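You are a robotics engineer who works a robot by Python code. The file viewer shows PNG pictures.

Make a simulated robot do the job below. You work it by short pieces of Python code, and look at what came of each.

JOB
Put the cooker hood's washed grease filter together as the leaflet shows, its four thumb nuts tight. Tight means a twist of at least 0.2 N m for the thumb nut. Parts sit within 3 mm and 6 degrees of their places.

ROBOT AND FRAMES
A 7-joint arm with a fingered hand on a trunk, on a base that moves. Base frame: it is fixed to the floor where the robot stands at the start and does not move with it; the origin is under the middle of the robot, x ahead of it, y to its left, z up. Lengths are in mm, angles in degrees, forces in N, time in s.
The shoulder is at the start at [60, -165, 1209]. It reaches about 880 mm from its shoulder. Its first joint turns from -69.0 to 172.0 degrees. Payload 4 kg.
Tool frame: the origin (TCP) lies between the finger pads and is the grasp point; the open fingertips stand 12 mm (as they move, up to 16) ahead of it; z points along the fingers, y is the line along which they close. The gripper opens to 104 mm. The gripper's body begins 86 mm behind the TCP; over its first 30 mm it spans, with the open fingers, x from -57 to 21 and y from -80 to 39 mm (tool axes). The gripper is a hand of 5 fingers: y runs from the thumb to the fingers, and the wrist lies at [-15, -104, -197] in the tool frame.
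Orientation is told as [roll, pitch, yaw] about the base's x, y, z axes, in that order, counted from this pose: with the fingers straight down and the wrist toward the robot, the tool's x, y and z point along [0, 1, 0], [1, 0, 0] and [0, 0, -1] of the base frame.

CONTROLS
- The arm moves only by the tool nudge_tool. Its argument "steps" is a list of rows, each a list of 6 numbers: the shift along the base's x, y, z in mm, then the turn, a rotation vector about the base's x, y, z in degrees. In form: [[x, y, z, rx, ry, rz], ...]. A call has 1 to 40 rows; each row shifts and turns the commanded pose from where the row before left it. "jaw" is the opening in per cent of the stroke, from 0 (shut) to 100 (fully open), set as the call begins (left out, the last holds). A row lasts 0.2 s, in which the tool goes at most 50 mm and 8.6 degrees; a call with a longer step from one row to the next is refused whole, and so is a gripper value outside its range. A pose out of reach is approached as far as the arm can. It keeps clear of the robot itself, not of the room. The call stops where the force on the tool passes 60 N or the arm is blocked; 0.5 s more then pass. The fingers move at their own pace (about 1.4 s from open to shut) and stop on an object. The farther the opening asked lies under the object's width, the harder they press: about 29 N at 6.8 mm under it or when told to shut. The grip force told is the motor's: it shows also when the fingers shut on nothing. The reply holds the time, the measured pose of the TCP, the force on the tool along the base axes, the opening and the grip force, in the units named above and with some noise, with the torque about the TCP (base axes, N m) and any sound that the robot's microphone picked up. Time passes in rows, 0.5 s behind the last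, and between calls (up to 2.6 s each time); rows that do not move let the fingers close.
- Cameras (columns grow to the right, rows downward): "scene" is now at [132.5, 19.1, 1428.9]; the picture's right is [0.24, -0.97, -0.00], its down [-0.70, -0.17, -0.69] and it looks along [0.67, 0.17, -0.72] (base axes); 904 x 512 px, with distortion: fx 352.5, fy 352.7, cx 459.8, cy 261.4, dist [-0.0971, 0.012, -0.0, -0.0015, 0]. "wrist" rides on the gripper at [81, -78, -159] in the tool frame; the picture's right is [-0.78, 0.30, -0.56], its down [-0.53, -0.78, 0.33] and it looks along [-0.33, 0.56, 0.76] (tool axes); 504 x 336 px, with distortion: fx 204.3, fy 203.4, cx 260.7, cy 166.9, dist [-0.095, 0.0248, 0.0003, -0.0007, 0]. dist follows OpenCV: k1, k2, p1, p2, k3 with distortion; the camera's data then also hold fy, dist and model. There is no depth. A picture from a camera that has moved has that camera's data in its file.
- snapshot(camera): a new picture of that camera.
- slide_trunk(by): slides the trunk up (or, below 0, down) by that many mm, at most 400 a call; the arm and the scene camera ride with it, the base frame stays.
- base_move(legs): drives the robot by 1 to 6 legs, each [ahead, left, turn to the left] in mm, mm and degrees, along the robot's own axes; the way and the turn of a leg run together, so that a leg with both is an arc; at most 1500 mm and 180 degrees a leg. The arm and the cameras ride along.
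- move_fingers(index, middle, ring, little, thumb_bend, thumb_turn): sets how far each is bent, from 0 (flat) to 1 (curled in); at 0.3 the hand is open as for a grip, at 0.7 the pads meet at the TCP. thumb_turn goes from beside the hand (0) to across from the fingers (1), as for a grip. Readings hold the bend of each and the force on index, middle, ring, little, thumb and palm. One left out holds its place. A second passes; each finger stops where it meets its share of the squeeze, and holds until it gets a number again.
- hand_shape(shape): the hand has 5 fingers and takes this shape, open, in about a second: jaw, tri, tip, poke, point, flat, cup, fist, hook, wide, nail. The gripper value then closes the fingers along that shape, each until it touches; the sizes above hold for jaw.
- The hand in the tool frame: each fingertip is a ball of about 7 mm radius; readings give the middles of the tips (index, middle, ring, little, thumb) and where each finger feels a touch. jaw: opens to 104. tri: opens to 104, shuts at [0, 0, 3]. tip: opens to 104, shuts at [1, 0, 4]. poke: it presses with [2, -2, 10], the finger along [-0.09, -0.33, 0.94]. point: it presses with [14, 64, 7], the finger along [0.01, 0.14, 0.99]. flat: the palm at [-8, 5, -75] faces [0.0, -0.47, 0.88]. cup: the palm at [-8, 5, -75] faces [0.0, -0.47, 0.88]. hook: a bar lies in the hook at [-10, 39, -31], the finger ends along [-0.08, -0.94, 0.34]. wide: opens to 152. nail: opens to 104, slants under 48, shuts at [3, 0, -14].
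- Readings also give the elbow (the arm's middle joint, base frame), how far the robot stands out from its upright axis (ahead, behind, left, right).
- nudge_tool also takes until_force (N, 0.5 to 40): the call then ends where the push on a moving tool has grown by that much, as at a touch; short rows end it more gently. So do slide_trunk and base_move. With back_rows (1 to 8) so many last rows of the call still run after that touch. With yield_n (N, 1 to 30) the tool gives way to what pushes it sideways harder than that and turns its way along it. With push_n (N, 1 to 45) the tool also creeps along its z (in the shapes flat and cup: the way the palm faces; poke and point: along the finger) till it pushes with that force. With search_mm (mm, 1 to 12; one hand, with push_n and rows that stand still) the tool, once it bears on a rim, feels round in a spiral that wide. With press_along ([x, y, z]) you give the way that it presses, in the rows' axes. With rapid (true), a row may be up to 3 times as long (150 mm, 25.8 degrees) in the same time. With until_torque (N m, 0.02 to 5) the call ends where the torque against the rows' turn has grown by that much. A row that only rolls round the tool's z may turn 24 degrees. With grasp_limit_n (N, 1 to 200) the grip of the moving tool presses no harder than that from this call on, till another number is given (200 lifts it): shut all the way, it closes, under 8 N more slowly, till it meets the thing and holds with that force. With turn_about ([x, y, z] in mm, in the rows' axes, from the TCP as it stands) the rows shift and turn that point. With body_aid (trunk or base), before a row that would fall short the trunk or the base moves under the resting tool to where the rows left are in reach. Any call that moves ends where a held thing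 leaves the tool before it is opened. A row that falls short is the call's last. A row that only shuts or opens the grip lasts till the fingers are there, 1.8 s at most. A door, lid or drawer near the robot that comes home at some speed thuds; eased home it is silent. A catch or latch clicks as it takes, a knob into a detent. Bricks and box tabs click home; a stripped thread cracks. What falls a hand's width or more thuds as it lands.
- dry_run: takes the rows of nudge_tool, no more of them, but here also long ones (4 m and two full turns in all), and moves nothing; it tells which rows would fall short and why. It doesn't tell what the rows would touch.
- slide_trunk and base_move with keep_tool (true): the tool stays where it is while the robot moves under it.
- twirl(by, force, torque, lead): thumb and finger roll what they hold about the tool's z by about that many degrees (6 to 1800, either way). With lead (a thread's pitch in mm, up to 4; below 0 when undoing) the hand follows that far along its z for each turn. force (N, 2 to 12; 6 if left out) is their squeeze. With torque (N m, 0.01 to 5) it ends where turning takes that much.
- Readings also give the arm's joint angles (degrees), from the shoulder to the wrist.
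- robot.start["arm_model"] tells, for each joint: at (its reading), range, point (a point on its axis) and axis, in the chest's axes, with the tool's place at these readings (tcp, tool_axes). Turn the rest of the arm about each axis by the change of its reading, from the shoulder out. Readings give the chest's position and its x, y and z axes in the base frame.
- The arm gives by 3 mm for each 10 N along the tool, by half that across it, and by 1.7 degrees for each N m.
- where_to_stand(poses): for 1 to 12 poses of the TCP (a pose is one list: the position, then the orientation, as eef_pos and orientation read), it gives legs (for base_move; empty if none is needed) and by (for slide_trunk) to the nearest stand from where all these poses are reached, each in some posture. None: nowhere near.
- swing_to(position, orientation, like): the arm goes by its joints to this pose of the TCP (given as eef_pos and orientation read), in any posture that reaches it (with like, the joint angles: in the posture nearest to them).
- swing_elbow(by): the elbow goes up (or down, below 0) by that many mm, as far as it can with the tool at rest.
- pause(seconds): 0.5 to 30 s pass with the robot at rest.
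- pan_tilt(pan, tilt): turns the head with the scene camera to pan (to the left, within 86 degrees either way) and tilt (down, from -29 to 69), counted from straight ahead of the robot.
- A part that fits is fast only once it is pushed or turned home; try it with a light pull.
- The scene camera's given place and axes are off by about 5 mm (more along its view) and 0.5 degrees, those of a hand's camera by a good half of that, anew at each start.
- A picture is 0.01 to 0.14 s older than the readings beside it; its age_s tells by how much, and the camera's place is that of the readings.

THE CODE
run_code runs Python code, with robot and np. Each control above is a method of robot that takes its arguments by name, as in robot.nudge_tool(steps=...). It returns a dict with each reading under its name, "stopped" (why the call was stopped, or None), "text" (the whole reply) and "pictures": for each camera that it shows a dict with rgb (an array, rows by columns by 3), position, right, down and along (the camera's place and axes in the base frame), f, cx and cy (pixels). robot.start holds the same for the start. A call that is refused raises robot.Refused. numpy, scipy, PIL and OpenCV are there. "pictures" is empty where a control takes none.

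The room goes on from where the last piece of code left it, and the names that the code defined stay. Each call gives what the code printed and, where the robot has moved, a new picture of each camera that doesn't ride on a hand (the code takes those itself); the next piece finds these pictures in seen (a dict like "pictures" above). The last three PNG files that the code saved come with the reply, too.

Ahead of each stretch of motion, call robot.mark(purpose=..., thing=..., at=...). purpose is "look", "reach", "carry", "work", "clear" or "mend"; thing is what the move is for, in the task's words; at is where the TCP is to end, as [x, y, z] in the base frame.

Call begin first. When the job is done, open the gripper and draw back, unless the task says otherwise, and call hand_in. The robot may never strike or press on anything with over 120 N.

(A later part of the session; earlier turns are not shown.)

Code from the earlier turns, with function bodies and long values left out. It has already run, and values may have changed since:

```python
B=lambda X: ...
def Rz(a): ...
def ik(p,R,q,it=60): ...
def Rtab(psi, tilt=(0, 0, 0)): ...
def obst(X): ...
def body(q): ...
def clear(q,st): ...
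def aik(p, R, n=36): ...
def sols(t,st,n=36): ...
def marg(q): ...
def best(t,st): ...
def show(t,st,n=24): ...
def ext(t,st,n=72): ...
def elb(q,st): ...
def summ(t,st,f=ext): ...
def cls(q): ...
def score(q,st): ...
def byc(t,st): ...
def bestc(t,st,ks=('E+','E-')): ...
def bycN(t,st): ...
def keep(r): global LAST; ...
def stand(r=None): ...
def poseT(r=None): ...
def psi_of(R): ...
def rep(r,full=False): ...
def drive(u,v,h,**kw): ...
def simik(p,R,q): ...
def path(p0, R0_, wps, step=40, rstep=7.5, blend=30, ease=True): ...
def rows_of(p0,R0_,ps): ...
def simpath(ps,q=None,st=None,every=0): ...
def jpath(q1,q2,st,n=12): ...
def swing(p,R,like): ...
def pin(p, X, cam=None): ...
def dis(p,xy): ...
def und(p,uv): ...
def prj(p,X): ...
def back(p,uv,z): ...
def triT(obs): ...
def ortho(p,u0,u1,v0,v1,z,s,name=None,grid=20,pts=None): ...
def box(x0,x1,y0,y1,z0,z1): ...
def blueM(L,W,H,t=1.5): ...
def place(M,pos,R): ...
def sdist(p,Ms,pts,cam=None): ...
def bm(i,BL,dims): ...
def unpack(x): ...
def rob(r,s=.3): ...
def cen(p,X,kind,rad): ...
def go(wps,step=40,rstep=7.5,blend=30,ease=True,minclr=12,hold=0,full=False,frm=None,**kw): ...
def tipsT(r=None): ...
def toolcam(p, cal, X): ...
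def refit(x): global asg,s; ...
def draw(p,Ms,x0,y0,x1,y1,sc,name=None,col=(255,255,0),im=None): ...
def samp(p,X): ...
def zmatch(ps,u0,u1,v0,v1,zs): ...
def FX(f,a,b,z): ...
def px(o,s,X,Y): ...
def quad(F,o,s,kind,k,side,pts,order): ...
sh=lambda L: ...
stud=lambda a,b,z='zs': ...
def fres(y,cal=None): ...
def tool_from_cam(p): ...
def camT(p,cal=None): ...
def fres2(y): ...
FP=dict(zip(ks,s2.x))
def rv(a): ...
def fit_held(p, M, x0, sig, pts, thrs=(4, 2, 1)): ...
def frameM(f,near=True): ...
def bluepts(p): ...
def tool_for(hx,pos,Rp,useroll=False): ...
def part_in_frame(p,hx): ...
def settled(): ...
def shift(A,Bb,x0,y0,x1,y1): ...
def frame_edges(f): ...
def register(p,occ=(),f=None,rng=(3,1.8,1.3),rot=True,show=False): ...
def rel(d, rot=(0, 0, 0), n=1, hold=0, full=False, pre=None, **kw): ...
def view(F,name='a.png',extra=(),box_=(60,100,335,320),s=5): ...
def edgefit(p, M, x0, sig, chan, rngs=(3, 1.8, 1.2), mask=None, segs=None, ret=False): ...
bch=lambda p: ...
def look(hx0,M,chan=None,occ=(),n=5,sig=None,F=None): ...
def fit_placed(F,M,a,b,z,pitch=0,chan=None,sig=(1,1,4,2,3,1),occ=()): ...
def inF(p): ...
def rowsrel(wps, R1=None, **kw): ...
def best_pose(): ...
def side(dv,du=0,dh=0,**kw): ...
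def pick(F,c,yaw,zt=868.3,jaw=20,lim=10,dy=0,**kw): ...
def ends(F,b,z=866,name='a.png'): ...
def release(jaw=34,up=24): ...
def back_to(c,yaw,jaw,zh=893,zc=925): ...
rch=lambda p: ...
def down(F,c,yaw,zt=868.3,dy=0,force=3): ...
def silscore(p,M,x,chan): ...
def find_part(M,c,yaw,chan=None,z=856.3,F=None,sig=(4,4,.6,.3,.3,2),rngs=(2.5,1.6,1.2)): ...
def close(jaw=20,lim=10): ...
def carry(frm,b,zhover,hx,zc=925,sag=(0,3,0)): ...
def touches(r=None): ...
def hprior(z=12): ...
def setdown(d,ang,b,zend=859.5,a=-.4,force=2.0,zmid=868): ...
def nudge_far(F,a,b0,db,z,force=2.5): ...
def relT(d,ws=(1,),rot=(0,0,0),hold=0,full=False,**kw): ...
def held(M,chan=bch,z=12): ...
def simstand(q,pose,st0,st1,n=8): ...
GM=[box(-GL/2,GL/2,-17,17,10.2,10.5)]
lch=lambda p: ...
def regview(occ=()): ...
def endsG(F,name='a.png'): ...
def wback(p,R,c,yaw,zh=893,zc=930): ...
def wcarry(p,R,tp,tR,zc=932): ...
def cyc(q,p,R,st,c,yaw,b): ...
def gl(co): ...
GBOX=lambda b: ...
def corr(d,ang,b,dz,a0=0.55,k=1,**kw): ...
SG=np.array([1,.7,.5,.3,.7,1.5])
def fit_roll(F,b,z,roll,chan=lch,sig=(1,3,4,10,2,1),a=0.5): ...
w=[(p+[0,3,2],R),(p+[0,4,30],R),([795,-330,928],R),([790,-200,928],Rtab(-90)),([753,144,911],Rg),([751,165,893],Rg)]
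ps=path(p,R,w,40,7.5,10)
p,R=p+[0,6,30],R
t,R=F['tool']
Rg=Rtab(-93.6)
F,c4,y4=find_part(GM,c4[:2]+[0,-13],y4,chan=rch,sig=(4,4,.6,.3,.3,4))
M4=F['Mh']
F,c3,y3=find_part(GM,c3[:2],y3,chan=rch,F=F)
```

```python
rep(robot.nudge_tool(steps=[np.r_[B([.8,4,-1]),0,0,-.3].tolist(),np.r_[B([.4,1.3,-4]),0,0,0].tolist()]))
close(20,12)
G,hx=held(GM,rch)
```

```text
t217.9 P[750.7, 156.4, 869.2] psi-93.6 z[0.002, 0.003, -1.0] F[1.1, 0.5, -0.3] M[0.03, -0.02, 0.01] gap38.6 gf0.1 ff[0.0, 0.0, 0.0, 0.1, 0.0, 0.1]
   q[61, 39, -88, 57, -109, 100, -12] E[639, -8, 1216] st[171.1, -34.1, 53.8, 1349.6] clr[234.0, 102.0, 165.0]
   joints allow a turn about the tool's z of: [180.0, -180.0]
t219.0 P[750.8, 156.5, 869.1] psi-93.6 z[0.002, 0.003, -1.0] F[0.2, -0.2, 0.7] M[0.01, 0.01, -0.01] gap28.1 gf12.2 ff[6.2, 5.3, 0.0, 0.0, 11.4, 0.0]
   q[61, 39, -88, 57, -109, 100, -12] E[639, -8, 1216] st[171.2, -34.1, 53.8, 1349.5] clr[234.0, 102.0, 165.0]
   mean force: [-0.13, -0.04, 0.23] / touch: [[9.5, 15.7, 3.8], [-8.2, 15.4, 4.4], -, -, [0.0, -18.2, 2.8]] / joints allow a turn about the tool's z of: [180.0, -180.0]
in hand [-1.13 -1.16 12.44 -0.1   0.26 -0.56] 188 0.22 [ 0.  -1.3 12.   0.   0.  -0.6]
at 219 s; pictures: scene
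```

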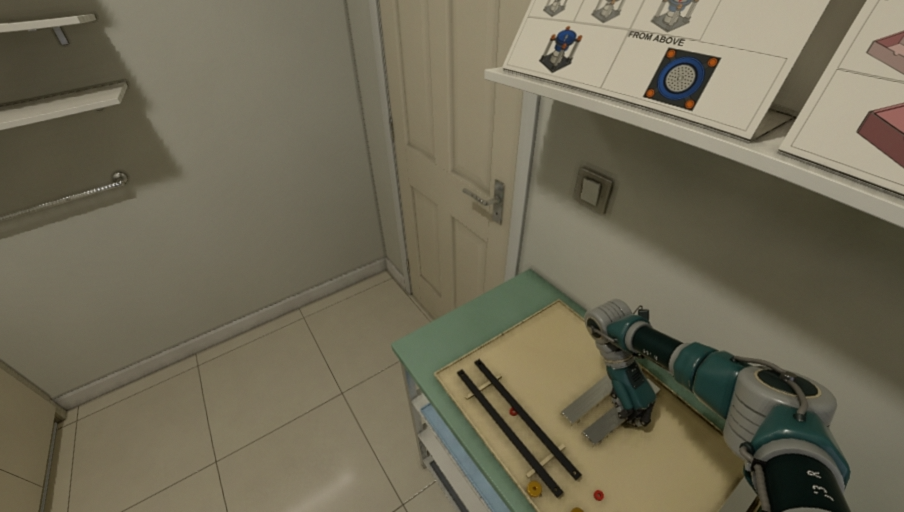

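```python
def carryG(hx,b,roll=8,zh=879,off=(-0.8,0,1.4)):
    p,R=best_pose();tp,tR=tool_for(hx,FX(FP,0.2,b,zh),Rz(FP['yaw'])@rv([roll,0,0]));tp=tp+off
    w=wcarry(p,R,tp,tR);w[2]=(w[2][0],Rtab(-89.5))
    ps=path(p,R,w,36,7.5,14)
    lo=min(a_[2] for a_,R_ in ps if -335<a_[1]<-280);assert lo>926,lo
    return go(w,step=36,blend=14,frm=(p,R))
robot.mark(purpose='carry',thing='third grey channel',at=B(FX(FP,0,0,883)).tolist())
carryG(hx,0)
OCC=GBOX(92)+GBOX(46)
F,h,d,ang=look(hx,GM,chan=lch,occ=OCC,sig=SG)
view(F,'a.png',box_=(60,100,350,336),s=4)
```

```text
t224.3 P[798.9, -461.3, 893.0] psi-90.1 z[-0.007, 0.137, -0.99] F[-0.0, 0.5, 0.2] M[0.03, 0.01, 0.01] gap27.4 gf11.8 ff[6.8, 5.3, 0.0, 0.0, 11.8, 0.0]
   q[44, 96, -121, 61, -74, 36, -68] E[595, -304, 1356] st[171.6, -39.5, 53.8, 1347.1] clr[75.0, 57.0, 77.0]
   touch: [[8.9, 14.4, 3.4], [-7.8, 16.1, 3.9], -, -, [0.9, -18.4, 2.9]] / joints allow a turn about the tool's z of: [40.0, -30.0]
held [-0.82 -1.38 13.09  0.01  0.63  0.44] 198 0.21 reg [ 0.14  0.4  -0.68 -0.02 -0.    0.01] 245 0.17 
  part a,b,z [ -1.07   0.27 878.11] ang [ 7.85 -0.18 -1.5 ]
at 224 s; pictures: scene, a.png
```

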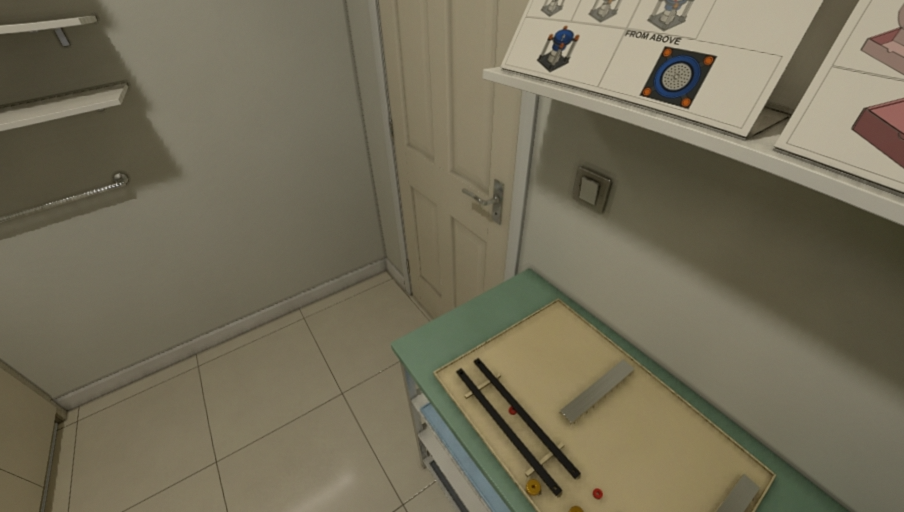

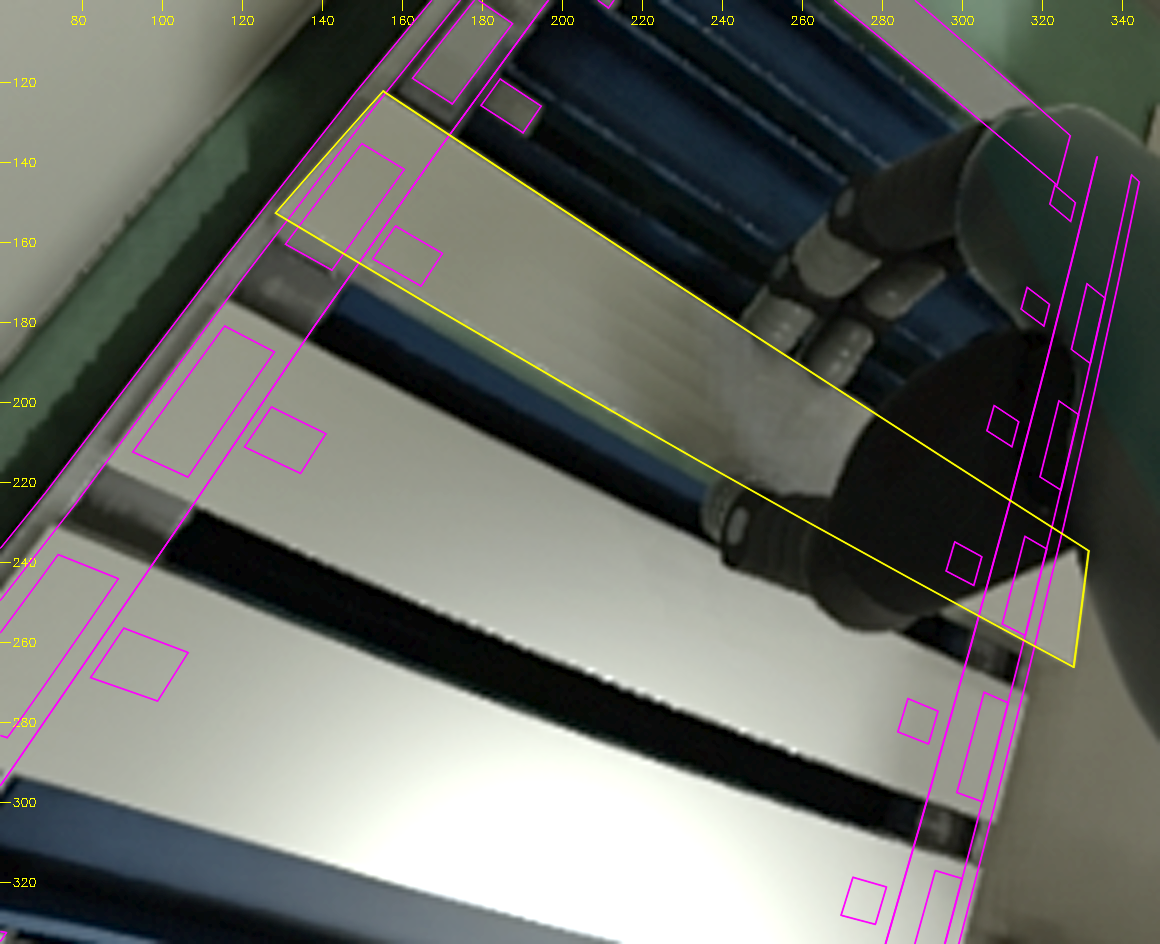

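```python
corr(d,ang,0.1,-1.6,a0=0.2,k=.75)
F,h,d,ang=look(h,GM,chan=lch,occ=OCC,sig=SG)
```

```text
t224.9 P[800.8, -460.6, 890.8] psi-88.8 z[-0.013, 0.137, -0.99] F[-0.2, 0.3, -0.6] M[-0.01, 0.01, 0.01] gap27.4 gf12.1 ff[6.5, 5.2, 0.0, 0.0, 11.5, 0.0]
   q[43, 96, -121, 61, -74, 35, -69] E[598, -303, 1355] st[171.7, -39.5, 53.8, 1347.1] clr[75.0, 57.0, 76.0]
   touch: [[9.1, 15.6, 3.8], [-7.9, 16.1, 4.1], -, -, [1.4, -17.8, 2.7]] / joints allow a turn about the tool's z of: [40.0, -40.0]
held [-0.94 -1.36 13.27  0.06  0.46  0.47] 200 0.19 reg [-0.22 -0.15 -0.44  0.01 -0.02 -0.03] 245 0.2 
  part a,b,z [ -0.11   1.33 876.72] ang [ 7.99  0.22 -0.18]
at 225 s; pictures: scene
```

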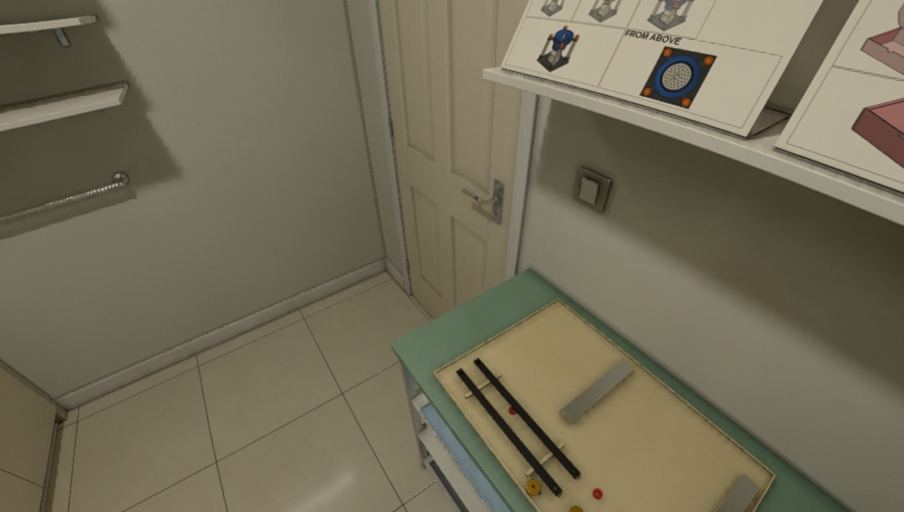

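```python
rel([0.35,-1.3,-5.4],rot=[0,0,.1],n=3,pre=-0.6,until_force=3,hold=0)
F,h,d,ang=look(h,GM,chan=lch,occ=OCC,sig=np.array([1,.7,.8,.5,2,1.5]))
endsG(F)
```

```text
t226.0 P[800.2, -460.9, 885.9] psi-88.8 z[-0.013, 0.137, -0.99] F[-1.7, 0.9, -0.5] M[-0.0, -0.01, -0.01] gap27.3 gf11.3 ff[6.3, 5.1, 0.1, 0.0, 11.4, 0.1]
   q[43, 95, -122, 60, -72, 34, -70] E[599, -301, 1351] st[171.5, -39.4, 53.8, 1347.1] clr[73.0, 56.0, 77.0]
   touch: [[9.3, 16.4, 4.5], [-8.4, 15.5, 4.0], -, -, [-0.6, -18.2, 3.4]] / joints allow a turn about the tool's z of: [40.0, -40.0]
held [-1.22 -1.44 13.42  0.01  0.93  0.05] 205 0.19 reg [-0.28  0.75 -1.68 -0.01 -0.02 -0.04] 233 0.19 
  part a,b,z [  0.14   0.56 871.53] ang [ 7.92 -0.42  0.23]
at 226 s; pictures: scene, a.png
```

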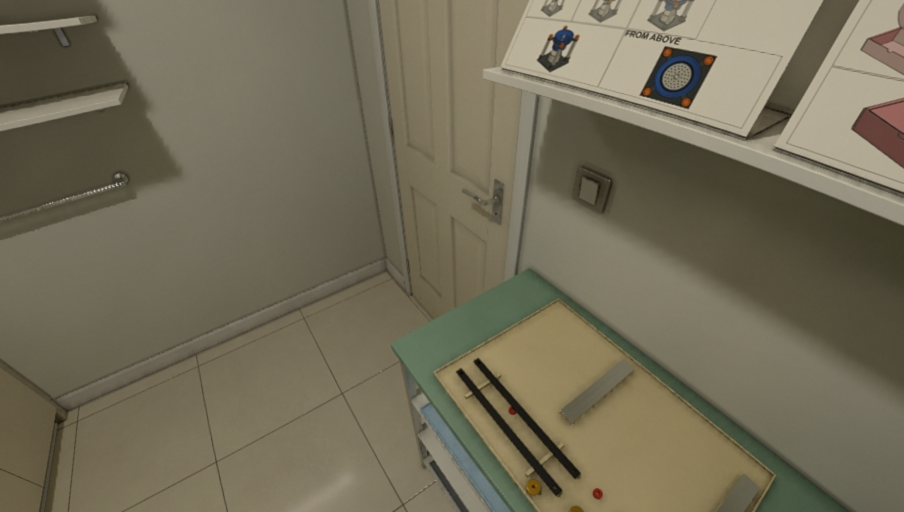

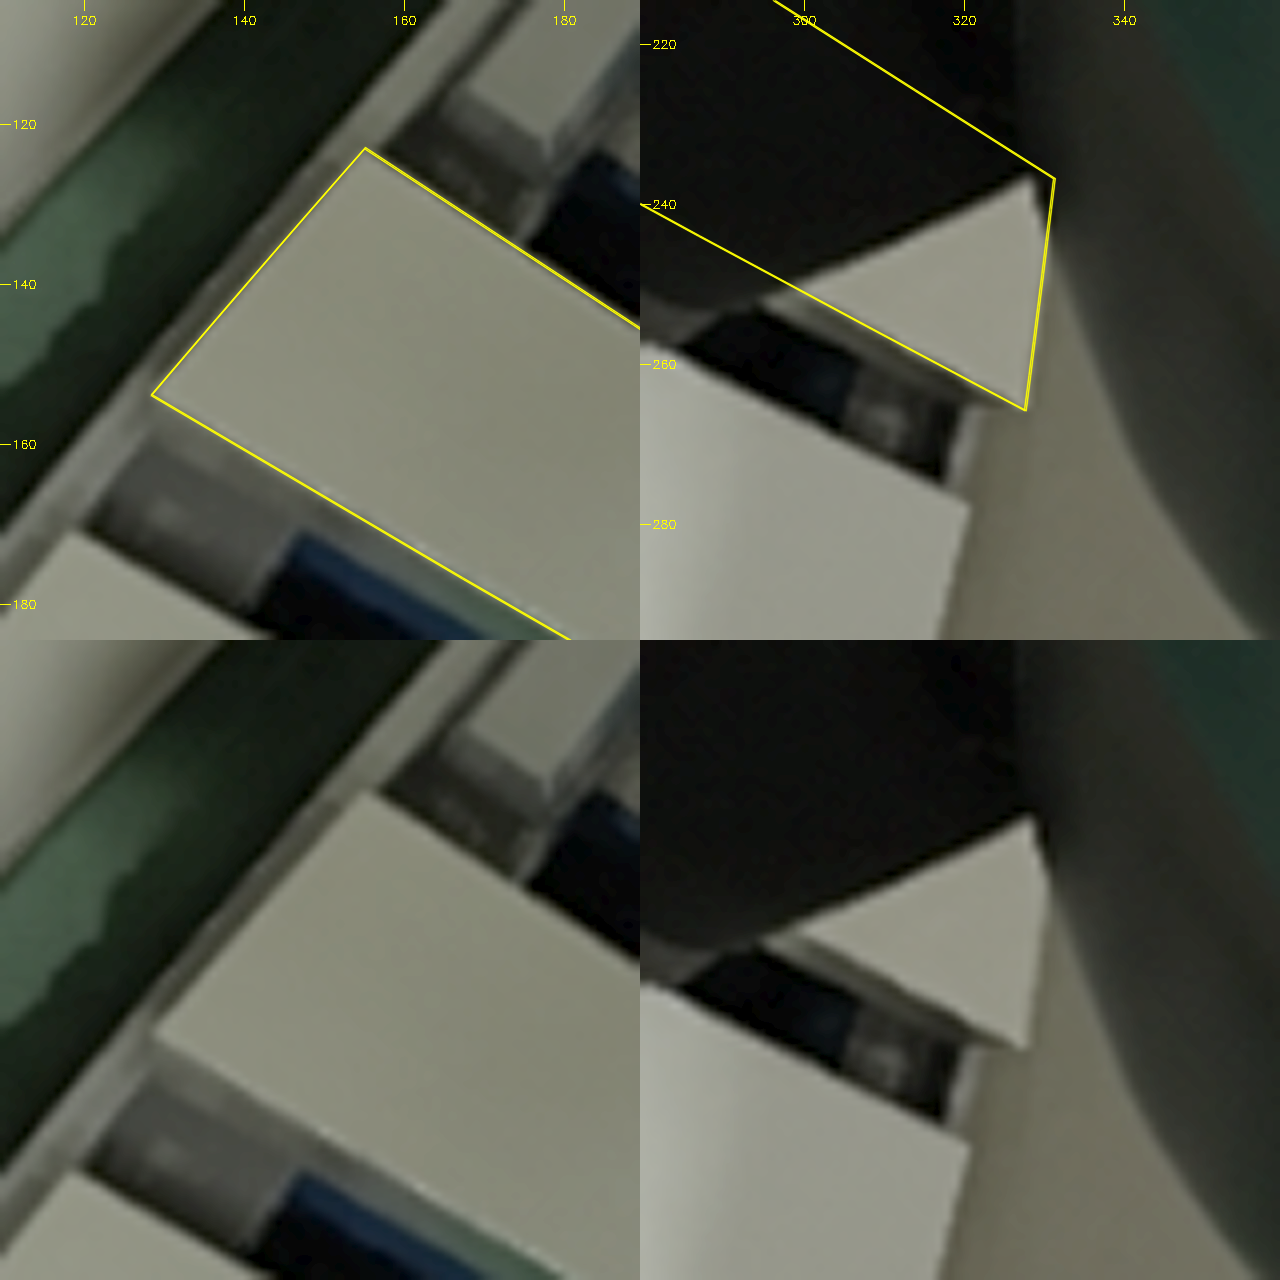

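```python
robot.mark(purpose='clear',thing='third grey channel',at=B(poseT()[0]+[0,0,24]).tolist())
rep(robot.nudge_tool(steps=[[0]*6,[0,0,.5,0,0,0]],jaw=34))
rep(robot.nudge_tool(steps=[[0,0,24*w_,0,0,0] for w_ in (.2,.45,.35)]))
F=regview(OCC+GBOX(0))
for b_ in (92,46,0): d,ang=fit_roll(F,b_,867,0,a=.2)
view(F,'a.png',box_=(40,60,350,336),s=4)
```

```text
t227.5 P[800.7, -463.0, 886.7] psi-88.8 z[-0.013, 0.137, -0.99] F[0.1, 0.5, -1.2] M[-0.03, 0.01, -0.01] gap33.1 gf0.0 ff[0.0, 0.0, 0.0, 0.1, 0.0, 0.0]
   q[43, 95, -122, 60, -72, 35, -70] E[600, -300, 1350] st[171.5, -39.4, 53.8, 1347.1] clr[74.0, 56.0, 77.0]
   joints allow a turn about the tool's z of: [40.0, -40.0]
t228.6 P[801.9, -460.6, 911.1] psi-88.8 z[-0.013, 0.137, -0.99] F[-0.3, 0.1, 0.2] M[-0.02, 0.03, -0.01] gap33.1 gf0.1 ff[0.1, 0.1, 0.0, 0.1, 0.0, 0.0]
   q[43, 100, -117, 64, -78, 38, -69] E[587, -311, 1374] st[171.4, -39.4, 53.8, 1347.1] clr[84.0, 55.0, 77.0]
   joints allow a turn about the tool's z of: [40.0, -70.0]
reg [ 0.22  0.06 -1.06 -0.02  0.01 -0.01] 262 0.18 tool in frame [  2.3  -2.8 909.4]
placed [  0.57  91.49 866.17] [0.41 0.24 0.05] 442 0.08
placed [ -0.57  45.68 867.37] [-1.01 -0.5  -0.07] 570 0.14
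placed [  0.63  -0.79 866.57] [-3.04  0.13 -0.05] 351 0.14
at 229 s; pictures: scene, a.png
```

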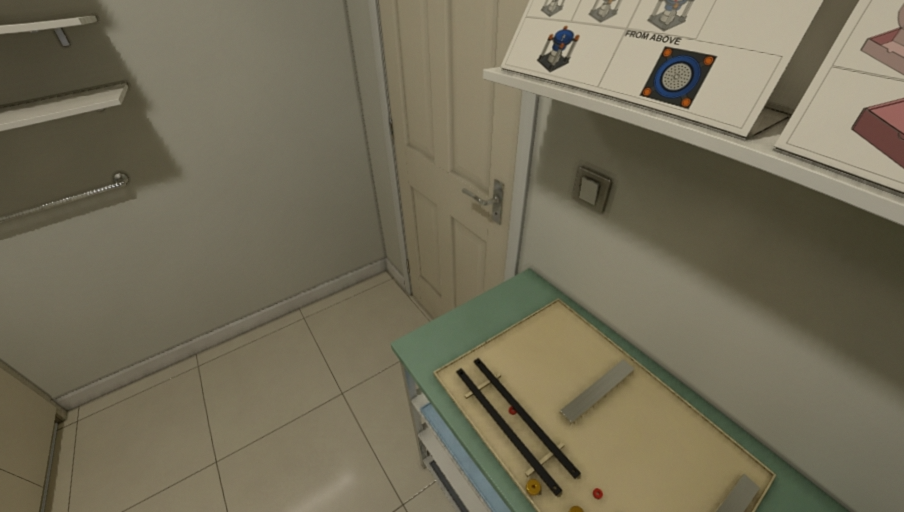

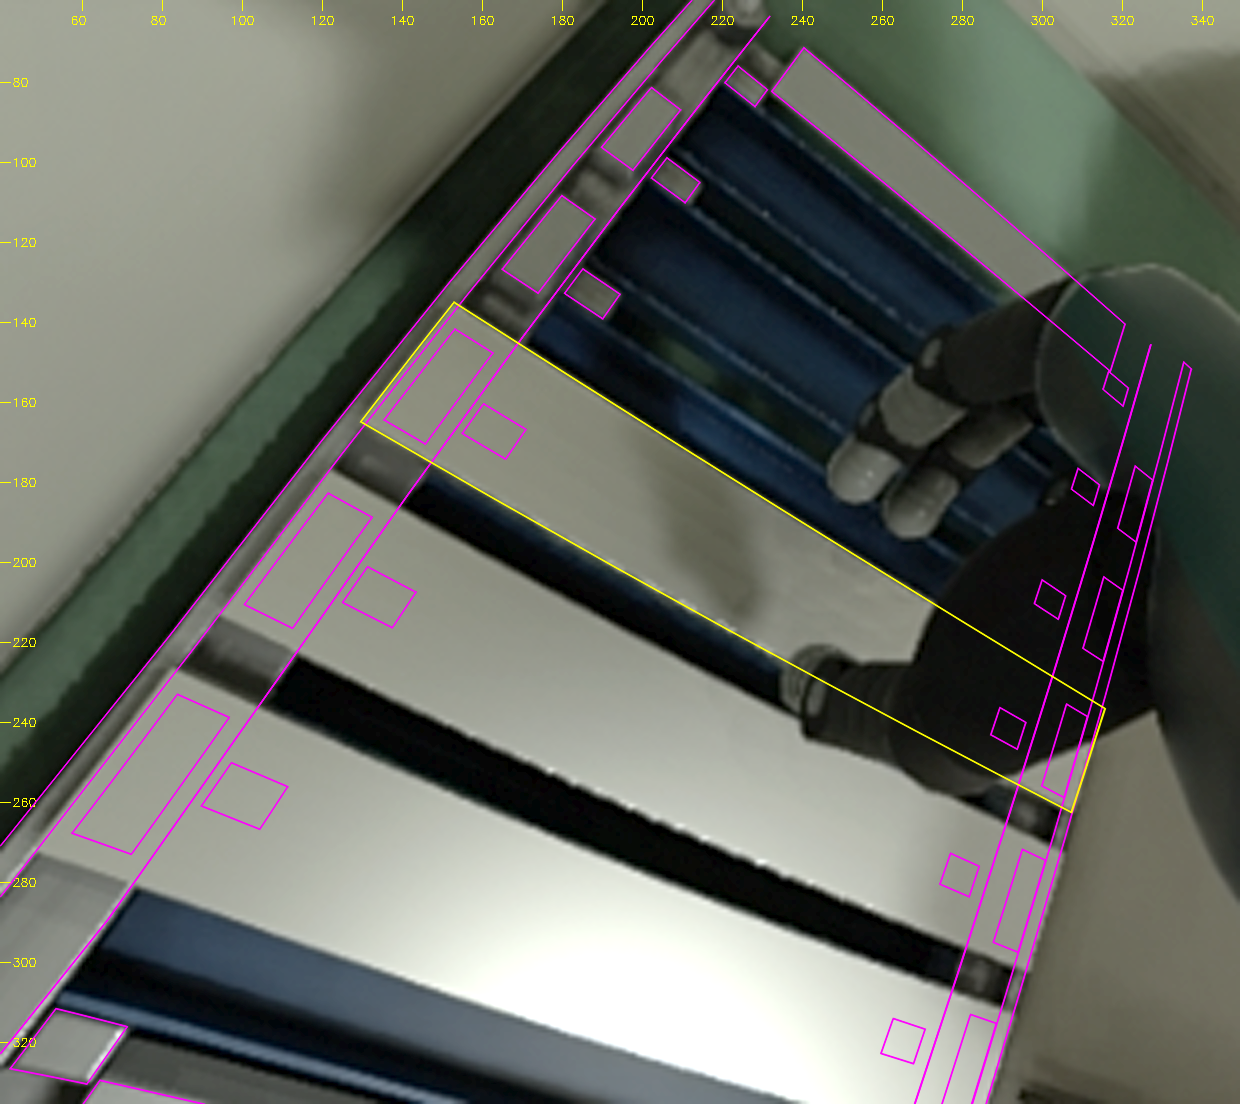

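```python
c,yaw=np.array([749,217.]),-.9
robot.mark(purpose='reach',thing='fourth grey channel',at=B([749,217,868.5]).tolist())
p,R=best_pose()
go(wback(p,R,c,yaw),step=40,blend=18,frm=(p,R),jaw=44)
F,c,yaw=find_part(GM,c,yaw,chan=rch)
draw(F,F['Mh'],80,60,350,336,3,'a.png')
```

```text
t233.5 P[749.4, 215.4, 893.0] psi-90.7 z[-0.004, -0.003, -1.0] F[-0.0, -0.4, -0.1] M[0.02, 0.04, -0.01] gap43.7 gf0.0 ff[0.1, 0.0, 0.0, 0.0, 0.0, 0.0]
   q[63, 30, -85, 46, -112, 104, -17] E[622, 45, 1212] st[171.6, -33.7, 53.8, 1351.4] clr[278.0, 106.0, 170.0]
   joints allow a turn about the tool's z of: [40.0, -160.0]
found [749.5 217.8 856.5] -0.85 244 0.18 [(17.7, np.float64(217.8)), (17.7, np.float64(217.8)), (17.7, np.float64(217.8)), (15.5, np.float64(217.9)), (14.3, np.float64(218.0))] tool [750.8 214.2 892.5]
at 234 s; pictures: scene, a.png
```

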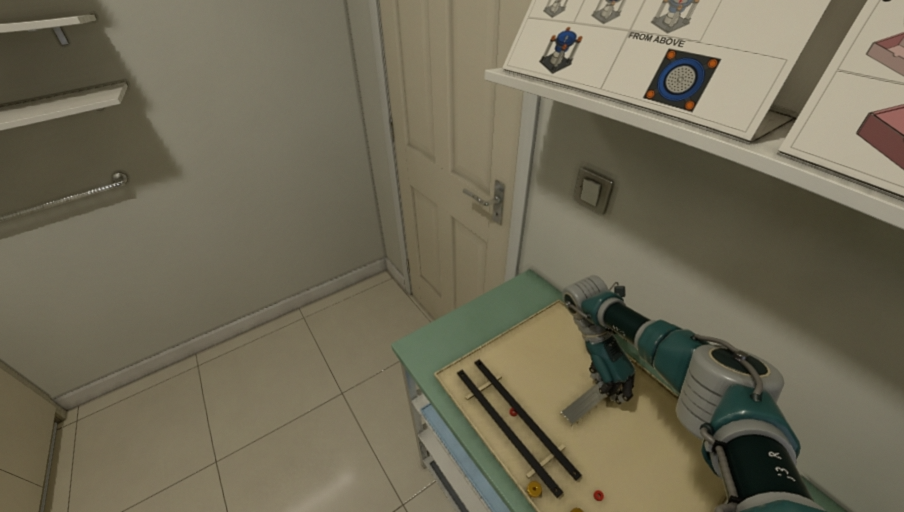

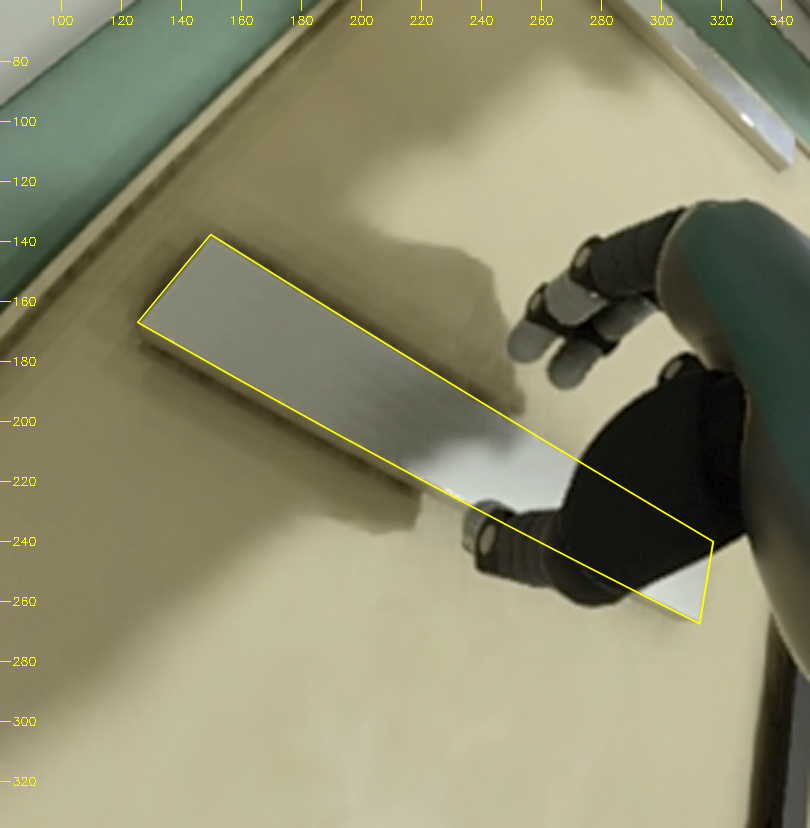

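```python
t,R=F['tool'];Rg=Rtab(yaw-90)
go([([c[0],c[1],880],Rg),([c[0],c[1],c[2]+12.2],Rg)],step=10,blend=3,frm=(t,R))
close(20,12)
G,hx=held(GM,rch)
assert all(touches()[i] for i in (0,1,4)) and 10.8<hx[2]<13.5
robot.mark(purpose='carry',thing='fourth grey channel',at=B(FX(FP,0,-46,883)).tolist())
carryG(hx,-46,off=(0,0,1.2))
OCC=GBOX(92)+GBOX(46)+GBOX(0)
F,h,d,ang=look(hx,GM,chan=lch,occ=OCC,sig=SG)
view(F,'a.png',box_=(40,60,350,336),s=4)
```

```text
t234.7 P[748.2, 218.3, 868.4] psi-90.7 z[-0.004, -0.003, -1.0] F[1.0, 0.3, -0.1] M[0.02, -0.01, -0.03] gap43.7 gf0.0 ff[0.1, 0.0, 0.1, 0.0, 0.1, 0.0]
   q[62, 26, -86, 40, -113, 100, -19] E[605, 60, 1203] st[171.5, -33.5, 53.8, 1351.4] clr[286.0, 107.0, 186.0]
   joints allow a turn about the tool's z of: [20.0, -190.0]
t236.0 P[748.2, 218.2, 868.3] psi-90.7 z[-0.004, -0.003, -1.0] F[0.6, 0.8, 0.1] M[0.03, -0.0, 0.02] gap31.1 gf12.5 ff[5.4, 4.4, 0.1, 0.1, 9.9, 0.1]
   q[62, 26, -86, 40, -113, 100, -19] E[605, 60, 1203] st[171.6, -33.5, 53.8, 1351.4] clr[286.0, 107.0, 185.0]
   mean force: [-0.07, -0.12, -0.11] / touch: [[9.7, 17.4, 3.4], [-9.0, 17.0, 3.0], -, -, [-0.3, -17.4, 3.0]] / joints allow a turn about the tool's z of: [20.0, -190.0]
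in hand [-0.26  0.05 11.53 -0.21  0.29 -0.36] 195 0.21 [ 0.  -0.1 12.   0.   0.  -0.6]
t241.4 P[800.7, -510.6, 891.1] psi-89.7 z[-0.006, 0.143, -0.99] F[-0.7, -1.0, -0.1] M[0.03, 0.01, 0.01] gap30.8 gf12.0 ff[5.6, 4.5, 0.0, 0.0, 10.0, 0.0]
   q[47, 91, -140, 49, -43, 30, -91] E[607, -288, 1333] st[172.9, -40.3, 53.8, 1349.7] clr[75.0, 55.0, 80.0]
   touch: [[9.5, 17.0, 3.7], [-8.8, 16.5, 1.8], -, -, [1.0, -16.8, 3.1]] / joints allow a turn about the tool's z of: [20.0, -20.0]
held [-0.59  0.18 12.2  -0.07  0.76 -0.29] 198 0.21 reg [ 0.33 -0.24 -0.29  0.   -0.    0.1 ] 164 0.2 
  part a,b,z [ -0.35 -49.65 878.33] ang [ 8.22 -0.71 -0.3 ]
at 241 s; pictures: scene, a.png
```

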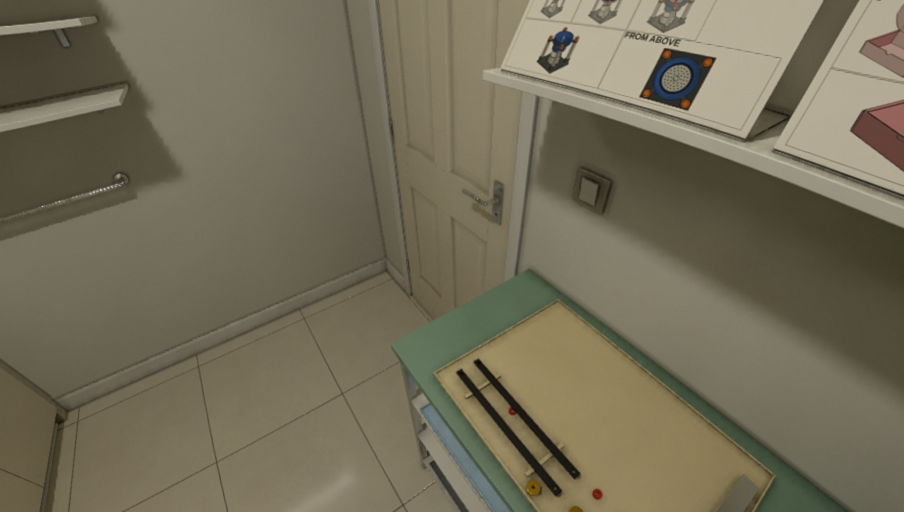

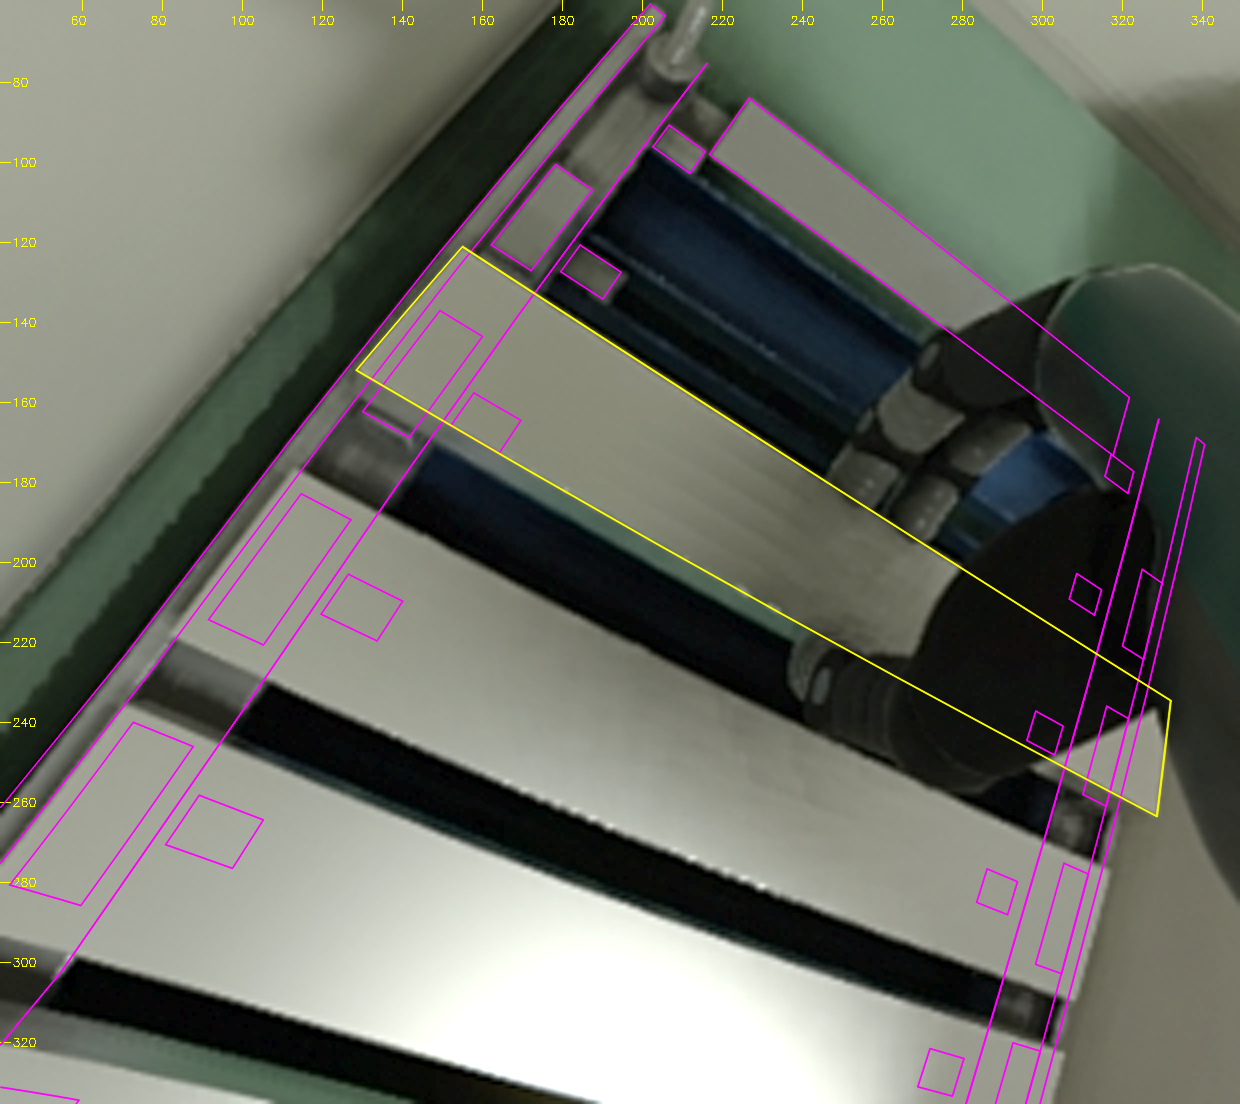

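```python
Mh_=F['Mh']
for b_ in (46,0): fit_roll(F,b_,866.7,0,a=.2,sig=(1,2,.7,.5,.3,1))
corr(d,ang,-45.9,-1.6,a0=0.2,k=.75)
F,h,d,ang=look(h,GM,chan=lch,occ=OCC,sig=SG)
for b_ in (46,0): fit_roll(F,b_,866.7,0,a=.2,sig=(1,2,.7,.5,.3,1))
```

```text
placed [ -0.55  47.09 867.67] [ 0.13  0.08 -0.01] 349 0.13
placed [  0.16   0.87 868.63] [-0.02 -0.18 -0.03] 558 0.12
t242.2 P[801.3, -508.4, 887.9] psi-89.9 z[-0.011, 0.137, -0.99] F[-0.6, 0.5, -0.5] M[-0.02, -0.01, 0.0] gap30.8 gf12.0 ff[5.6, 4.6, 0.1, 0.0, 10.0, 0.0]
   q[48, 91, -140, 50, -46, 31, -89] E[607, -288, 1332] st[173.0, -40.3, 53.8, 1349.7] clr[76.0, 54.0, 80.0]
   touch: [[9.1, 17.3, 4.0], [-8.9, 17.3, 2.4], -, -, [0.0, -17.3, 2.7]] / joints allow a turn about the tool's z of: [20.0, -20.0]
held [-0.59  0.18 12.36 -0.03  0.84 -0.31] 199 0.22 reg [ 0.12  0.53 -1.4   0.   -0.02 -0.03] 158 0.18 
  part a,b,z [  0.04 -46.67 875.86] ang [ 7.88 -0.35 -0.38]
placed [ -0.45  46.7  867.43] [ 0.05  0.15 -0.03] 391 0.13
placed [  0.27   0.58 868.29] [-0.08 -0.14 -0.05] 544 0.12
at 242 s; pictures: scene
```

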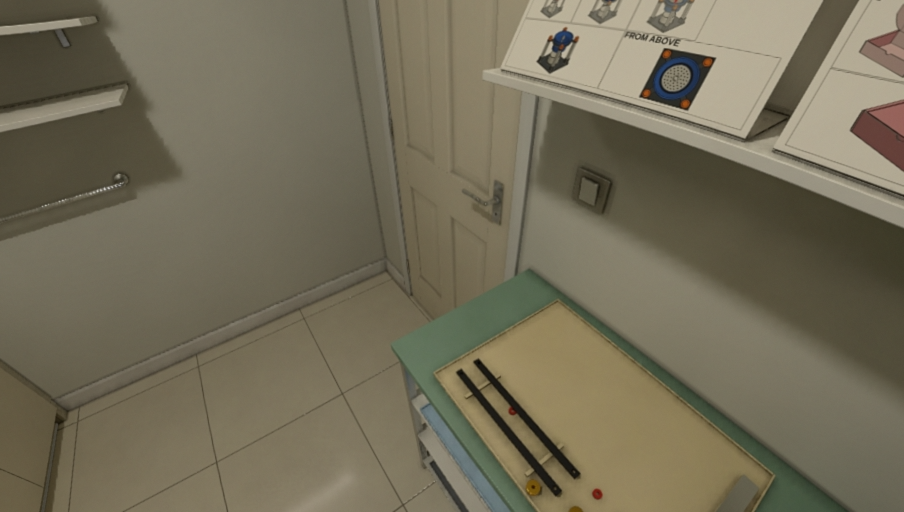

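```python
rel([0.15,1.3,-4.2],rot=[0,0.1,.3],n=3,pre=-0.3,until_force=3,hold=0)
F,h,d,ang=look(h,GM,chan=lch,occ=OCC,sig=np.array([1,.7,.8,.5,2,1.5]))
endsG(F)
for b_ in (46,0): fit_roll(F,b_,866.7,0,a=.2,sig=(1,2,.7,.5,.3,1))
```

```text
t243.5 P[800.2, -505.0, 884.7] psi-89.2 z[-0.012, 0.139, -0.99] F[0.5, 0.0, -0.5] M[-0.01, 0.01, 0.02] gap30.8 gf12.1 ff[5.7, 4.7, 0.0, 0.0, 9.9, 0.0]
   q[47, 90, -140, 50, -44, 30, -90] E[610, -286, 1329] st[173.0, -40.4, 53.8, 1349.7] clr[74.0, 55.0, 81.0]
   touch: [[9.1, 17.0, 3.6], [-9.1, 16.7, 4.3], -, -, [-0.2, -16.2, 3.3]] / joints allow a turn about the tool's z of: [20.0, -20.0]
held [-0.53  0.29 12.42  0.06  1.07 -0.28] 206 0.22 reg [-0.62 -0.22 -0.79 -0.   -0.01 -0.01] 155 0.19 
  part a,b,z [  0.27 -45.29 871.86] ang [ 8.11 -0.67  0.11]
placed [ -0.51  46.58 867.39] [0.13 0.05 0.  ] 392 0.12
placed [  0.28   0.46 868.02] [-0.12 -0.25 -0.02] 542 0.13
at 243 s; pictures: scene, a.png
```

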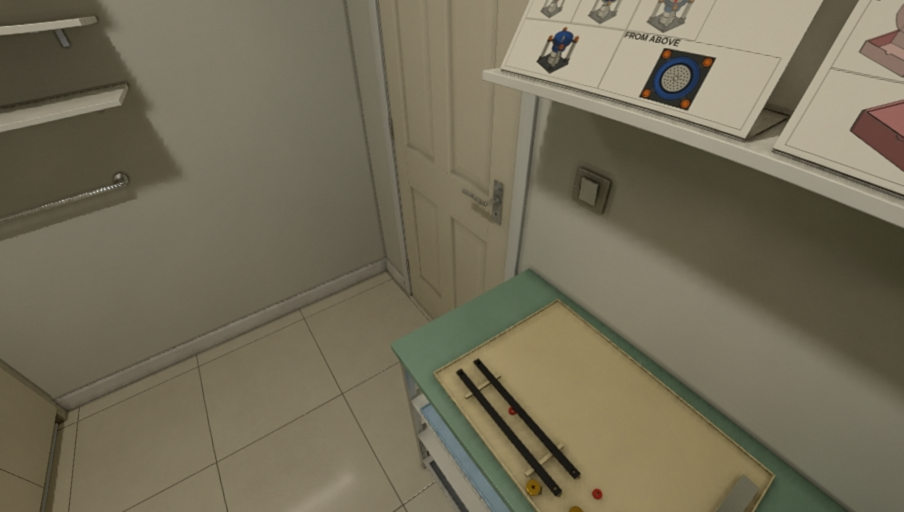

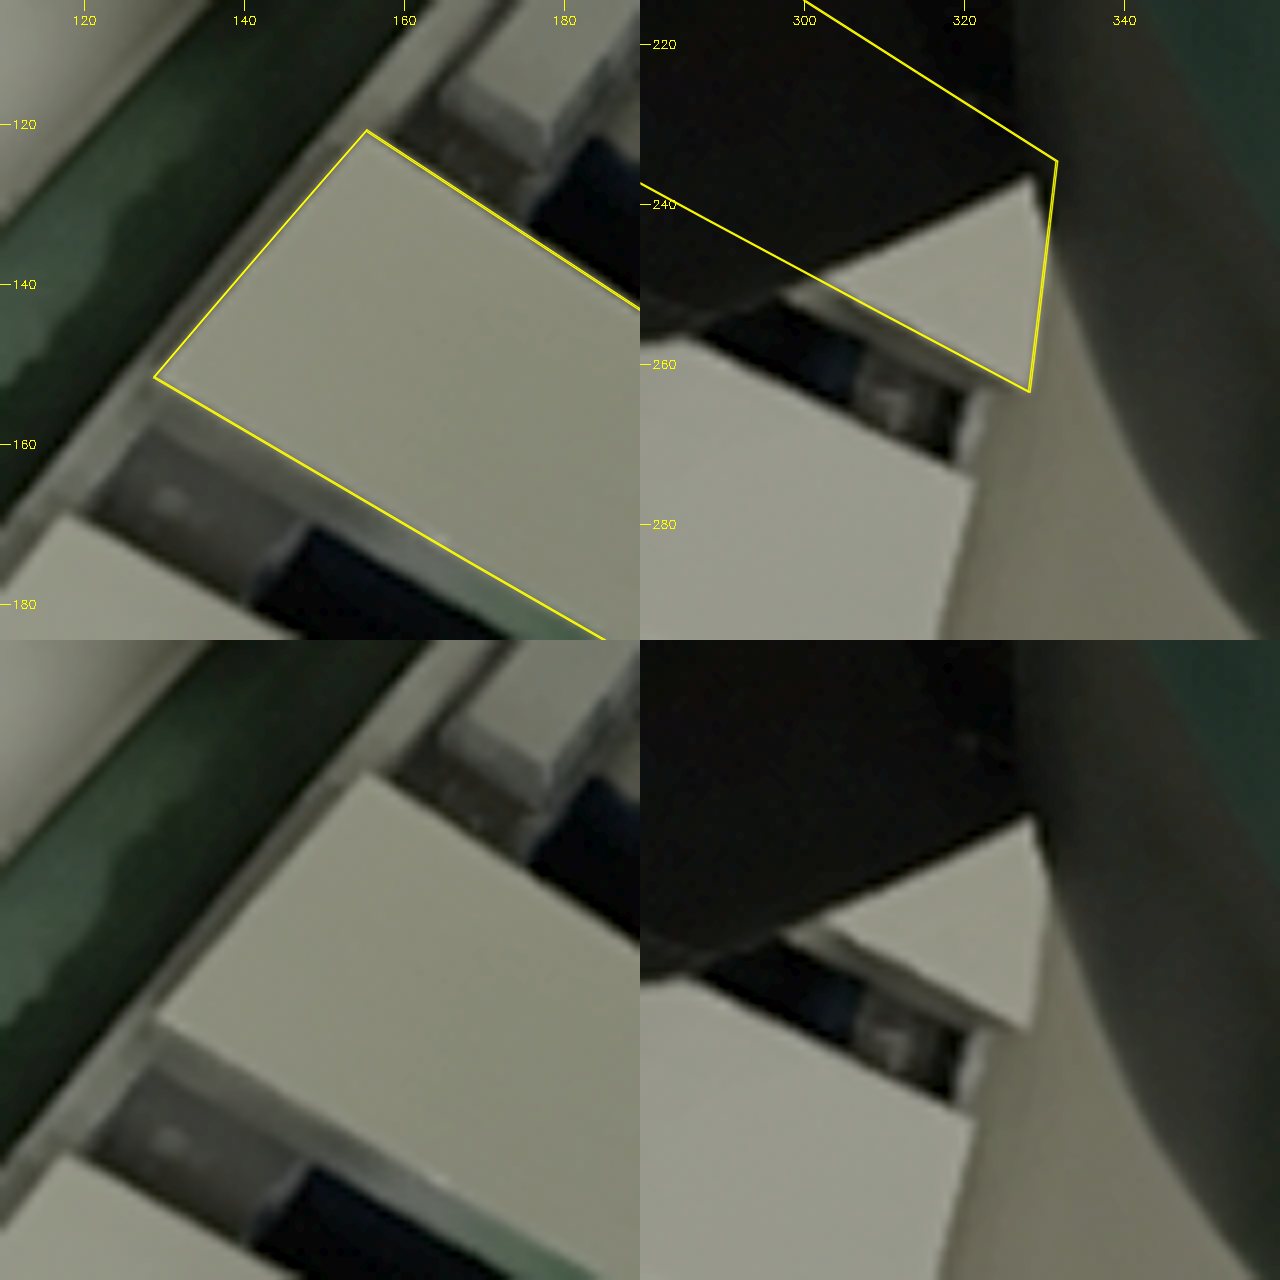

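```python
robot.mark(purpose='clear',thing='fourth grey channel',at=B(poseT()[0]+[0,0,24]).tolist())
r=rep(robot.nudge_tool(steps=[[0]*6,[0,0,.5,0,0,0]],jaw=34.5))
if r['finger forces'][4]>1: rel([0,-1.5,0.5])
rep(robot.nudge_tool(steps=[[0,0,24*w_,0,0,0] for w_ in (.2,.45,.35)]))
F=regview(OCC+GBOX(-46))
for b_ in (46,0,-46): d,ang=fit_roll(F,b_,867,0,a=.2)
view(F,'a.png',box_=(40,60,350,336),s=4)
```

```text
t244.9 P[801.3, -506.3, 885.1] psi-89.2 z[-0.012, 0.139, -0.99] F[-0.2, -0.4, 0.3] M[0.01, 0.03, -0.01] gap35.5 gf0.0 ff[0.0, 0.1, 0.1, 0.0, 0.1, 0.0]
   q[47, 90, -140, 49, -44, 30, -90] E[610, -286, 1329] st[172.9, -40.2, 53.8, 1349.7] clr[74.0, 54.0, 81.0]
   joints allow a turn about the tool's z of: [20.0, -20.0]
t246.7 P[799.9, -502.8, 909.7] psi-89.2 z[-0.012, 0.139, -0.99] F[-0.6, -0.6, 0.6] M[0.01, -0.01, 0.0] gap36.1 gf0.1 ff[0.0, 0.0, 0.1, 0.0, 0.0, 0.0]
   q[49, 97, -131, 55, -62, 34, -82] E[596, -305, 1353] st[172.6, -40.3, 53.8, 1349.7] clr[83.0, 56.0, 78.0]
   joints allow a turn about the tool's z of: [30.0, -50.0]
reg [ 0.61  0.77 -1.26 -0.   -0.02  0.01] 162 0.21 tool in frame [ -0.2 -42.5 908.9]
placed [ -0.37  46.85 867.02] [2.14 0.52 0.03] 451 0.11
placed [  0.23   0.72 868.36] [-1.34 -0.51 -0.01] 550 0.14
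placed [  0.37 -46.14 867.54] [-2.24  0.24  0.03] 310 0.12
at 247 s; pictures: scene, a.png
```

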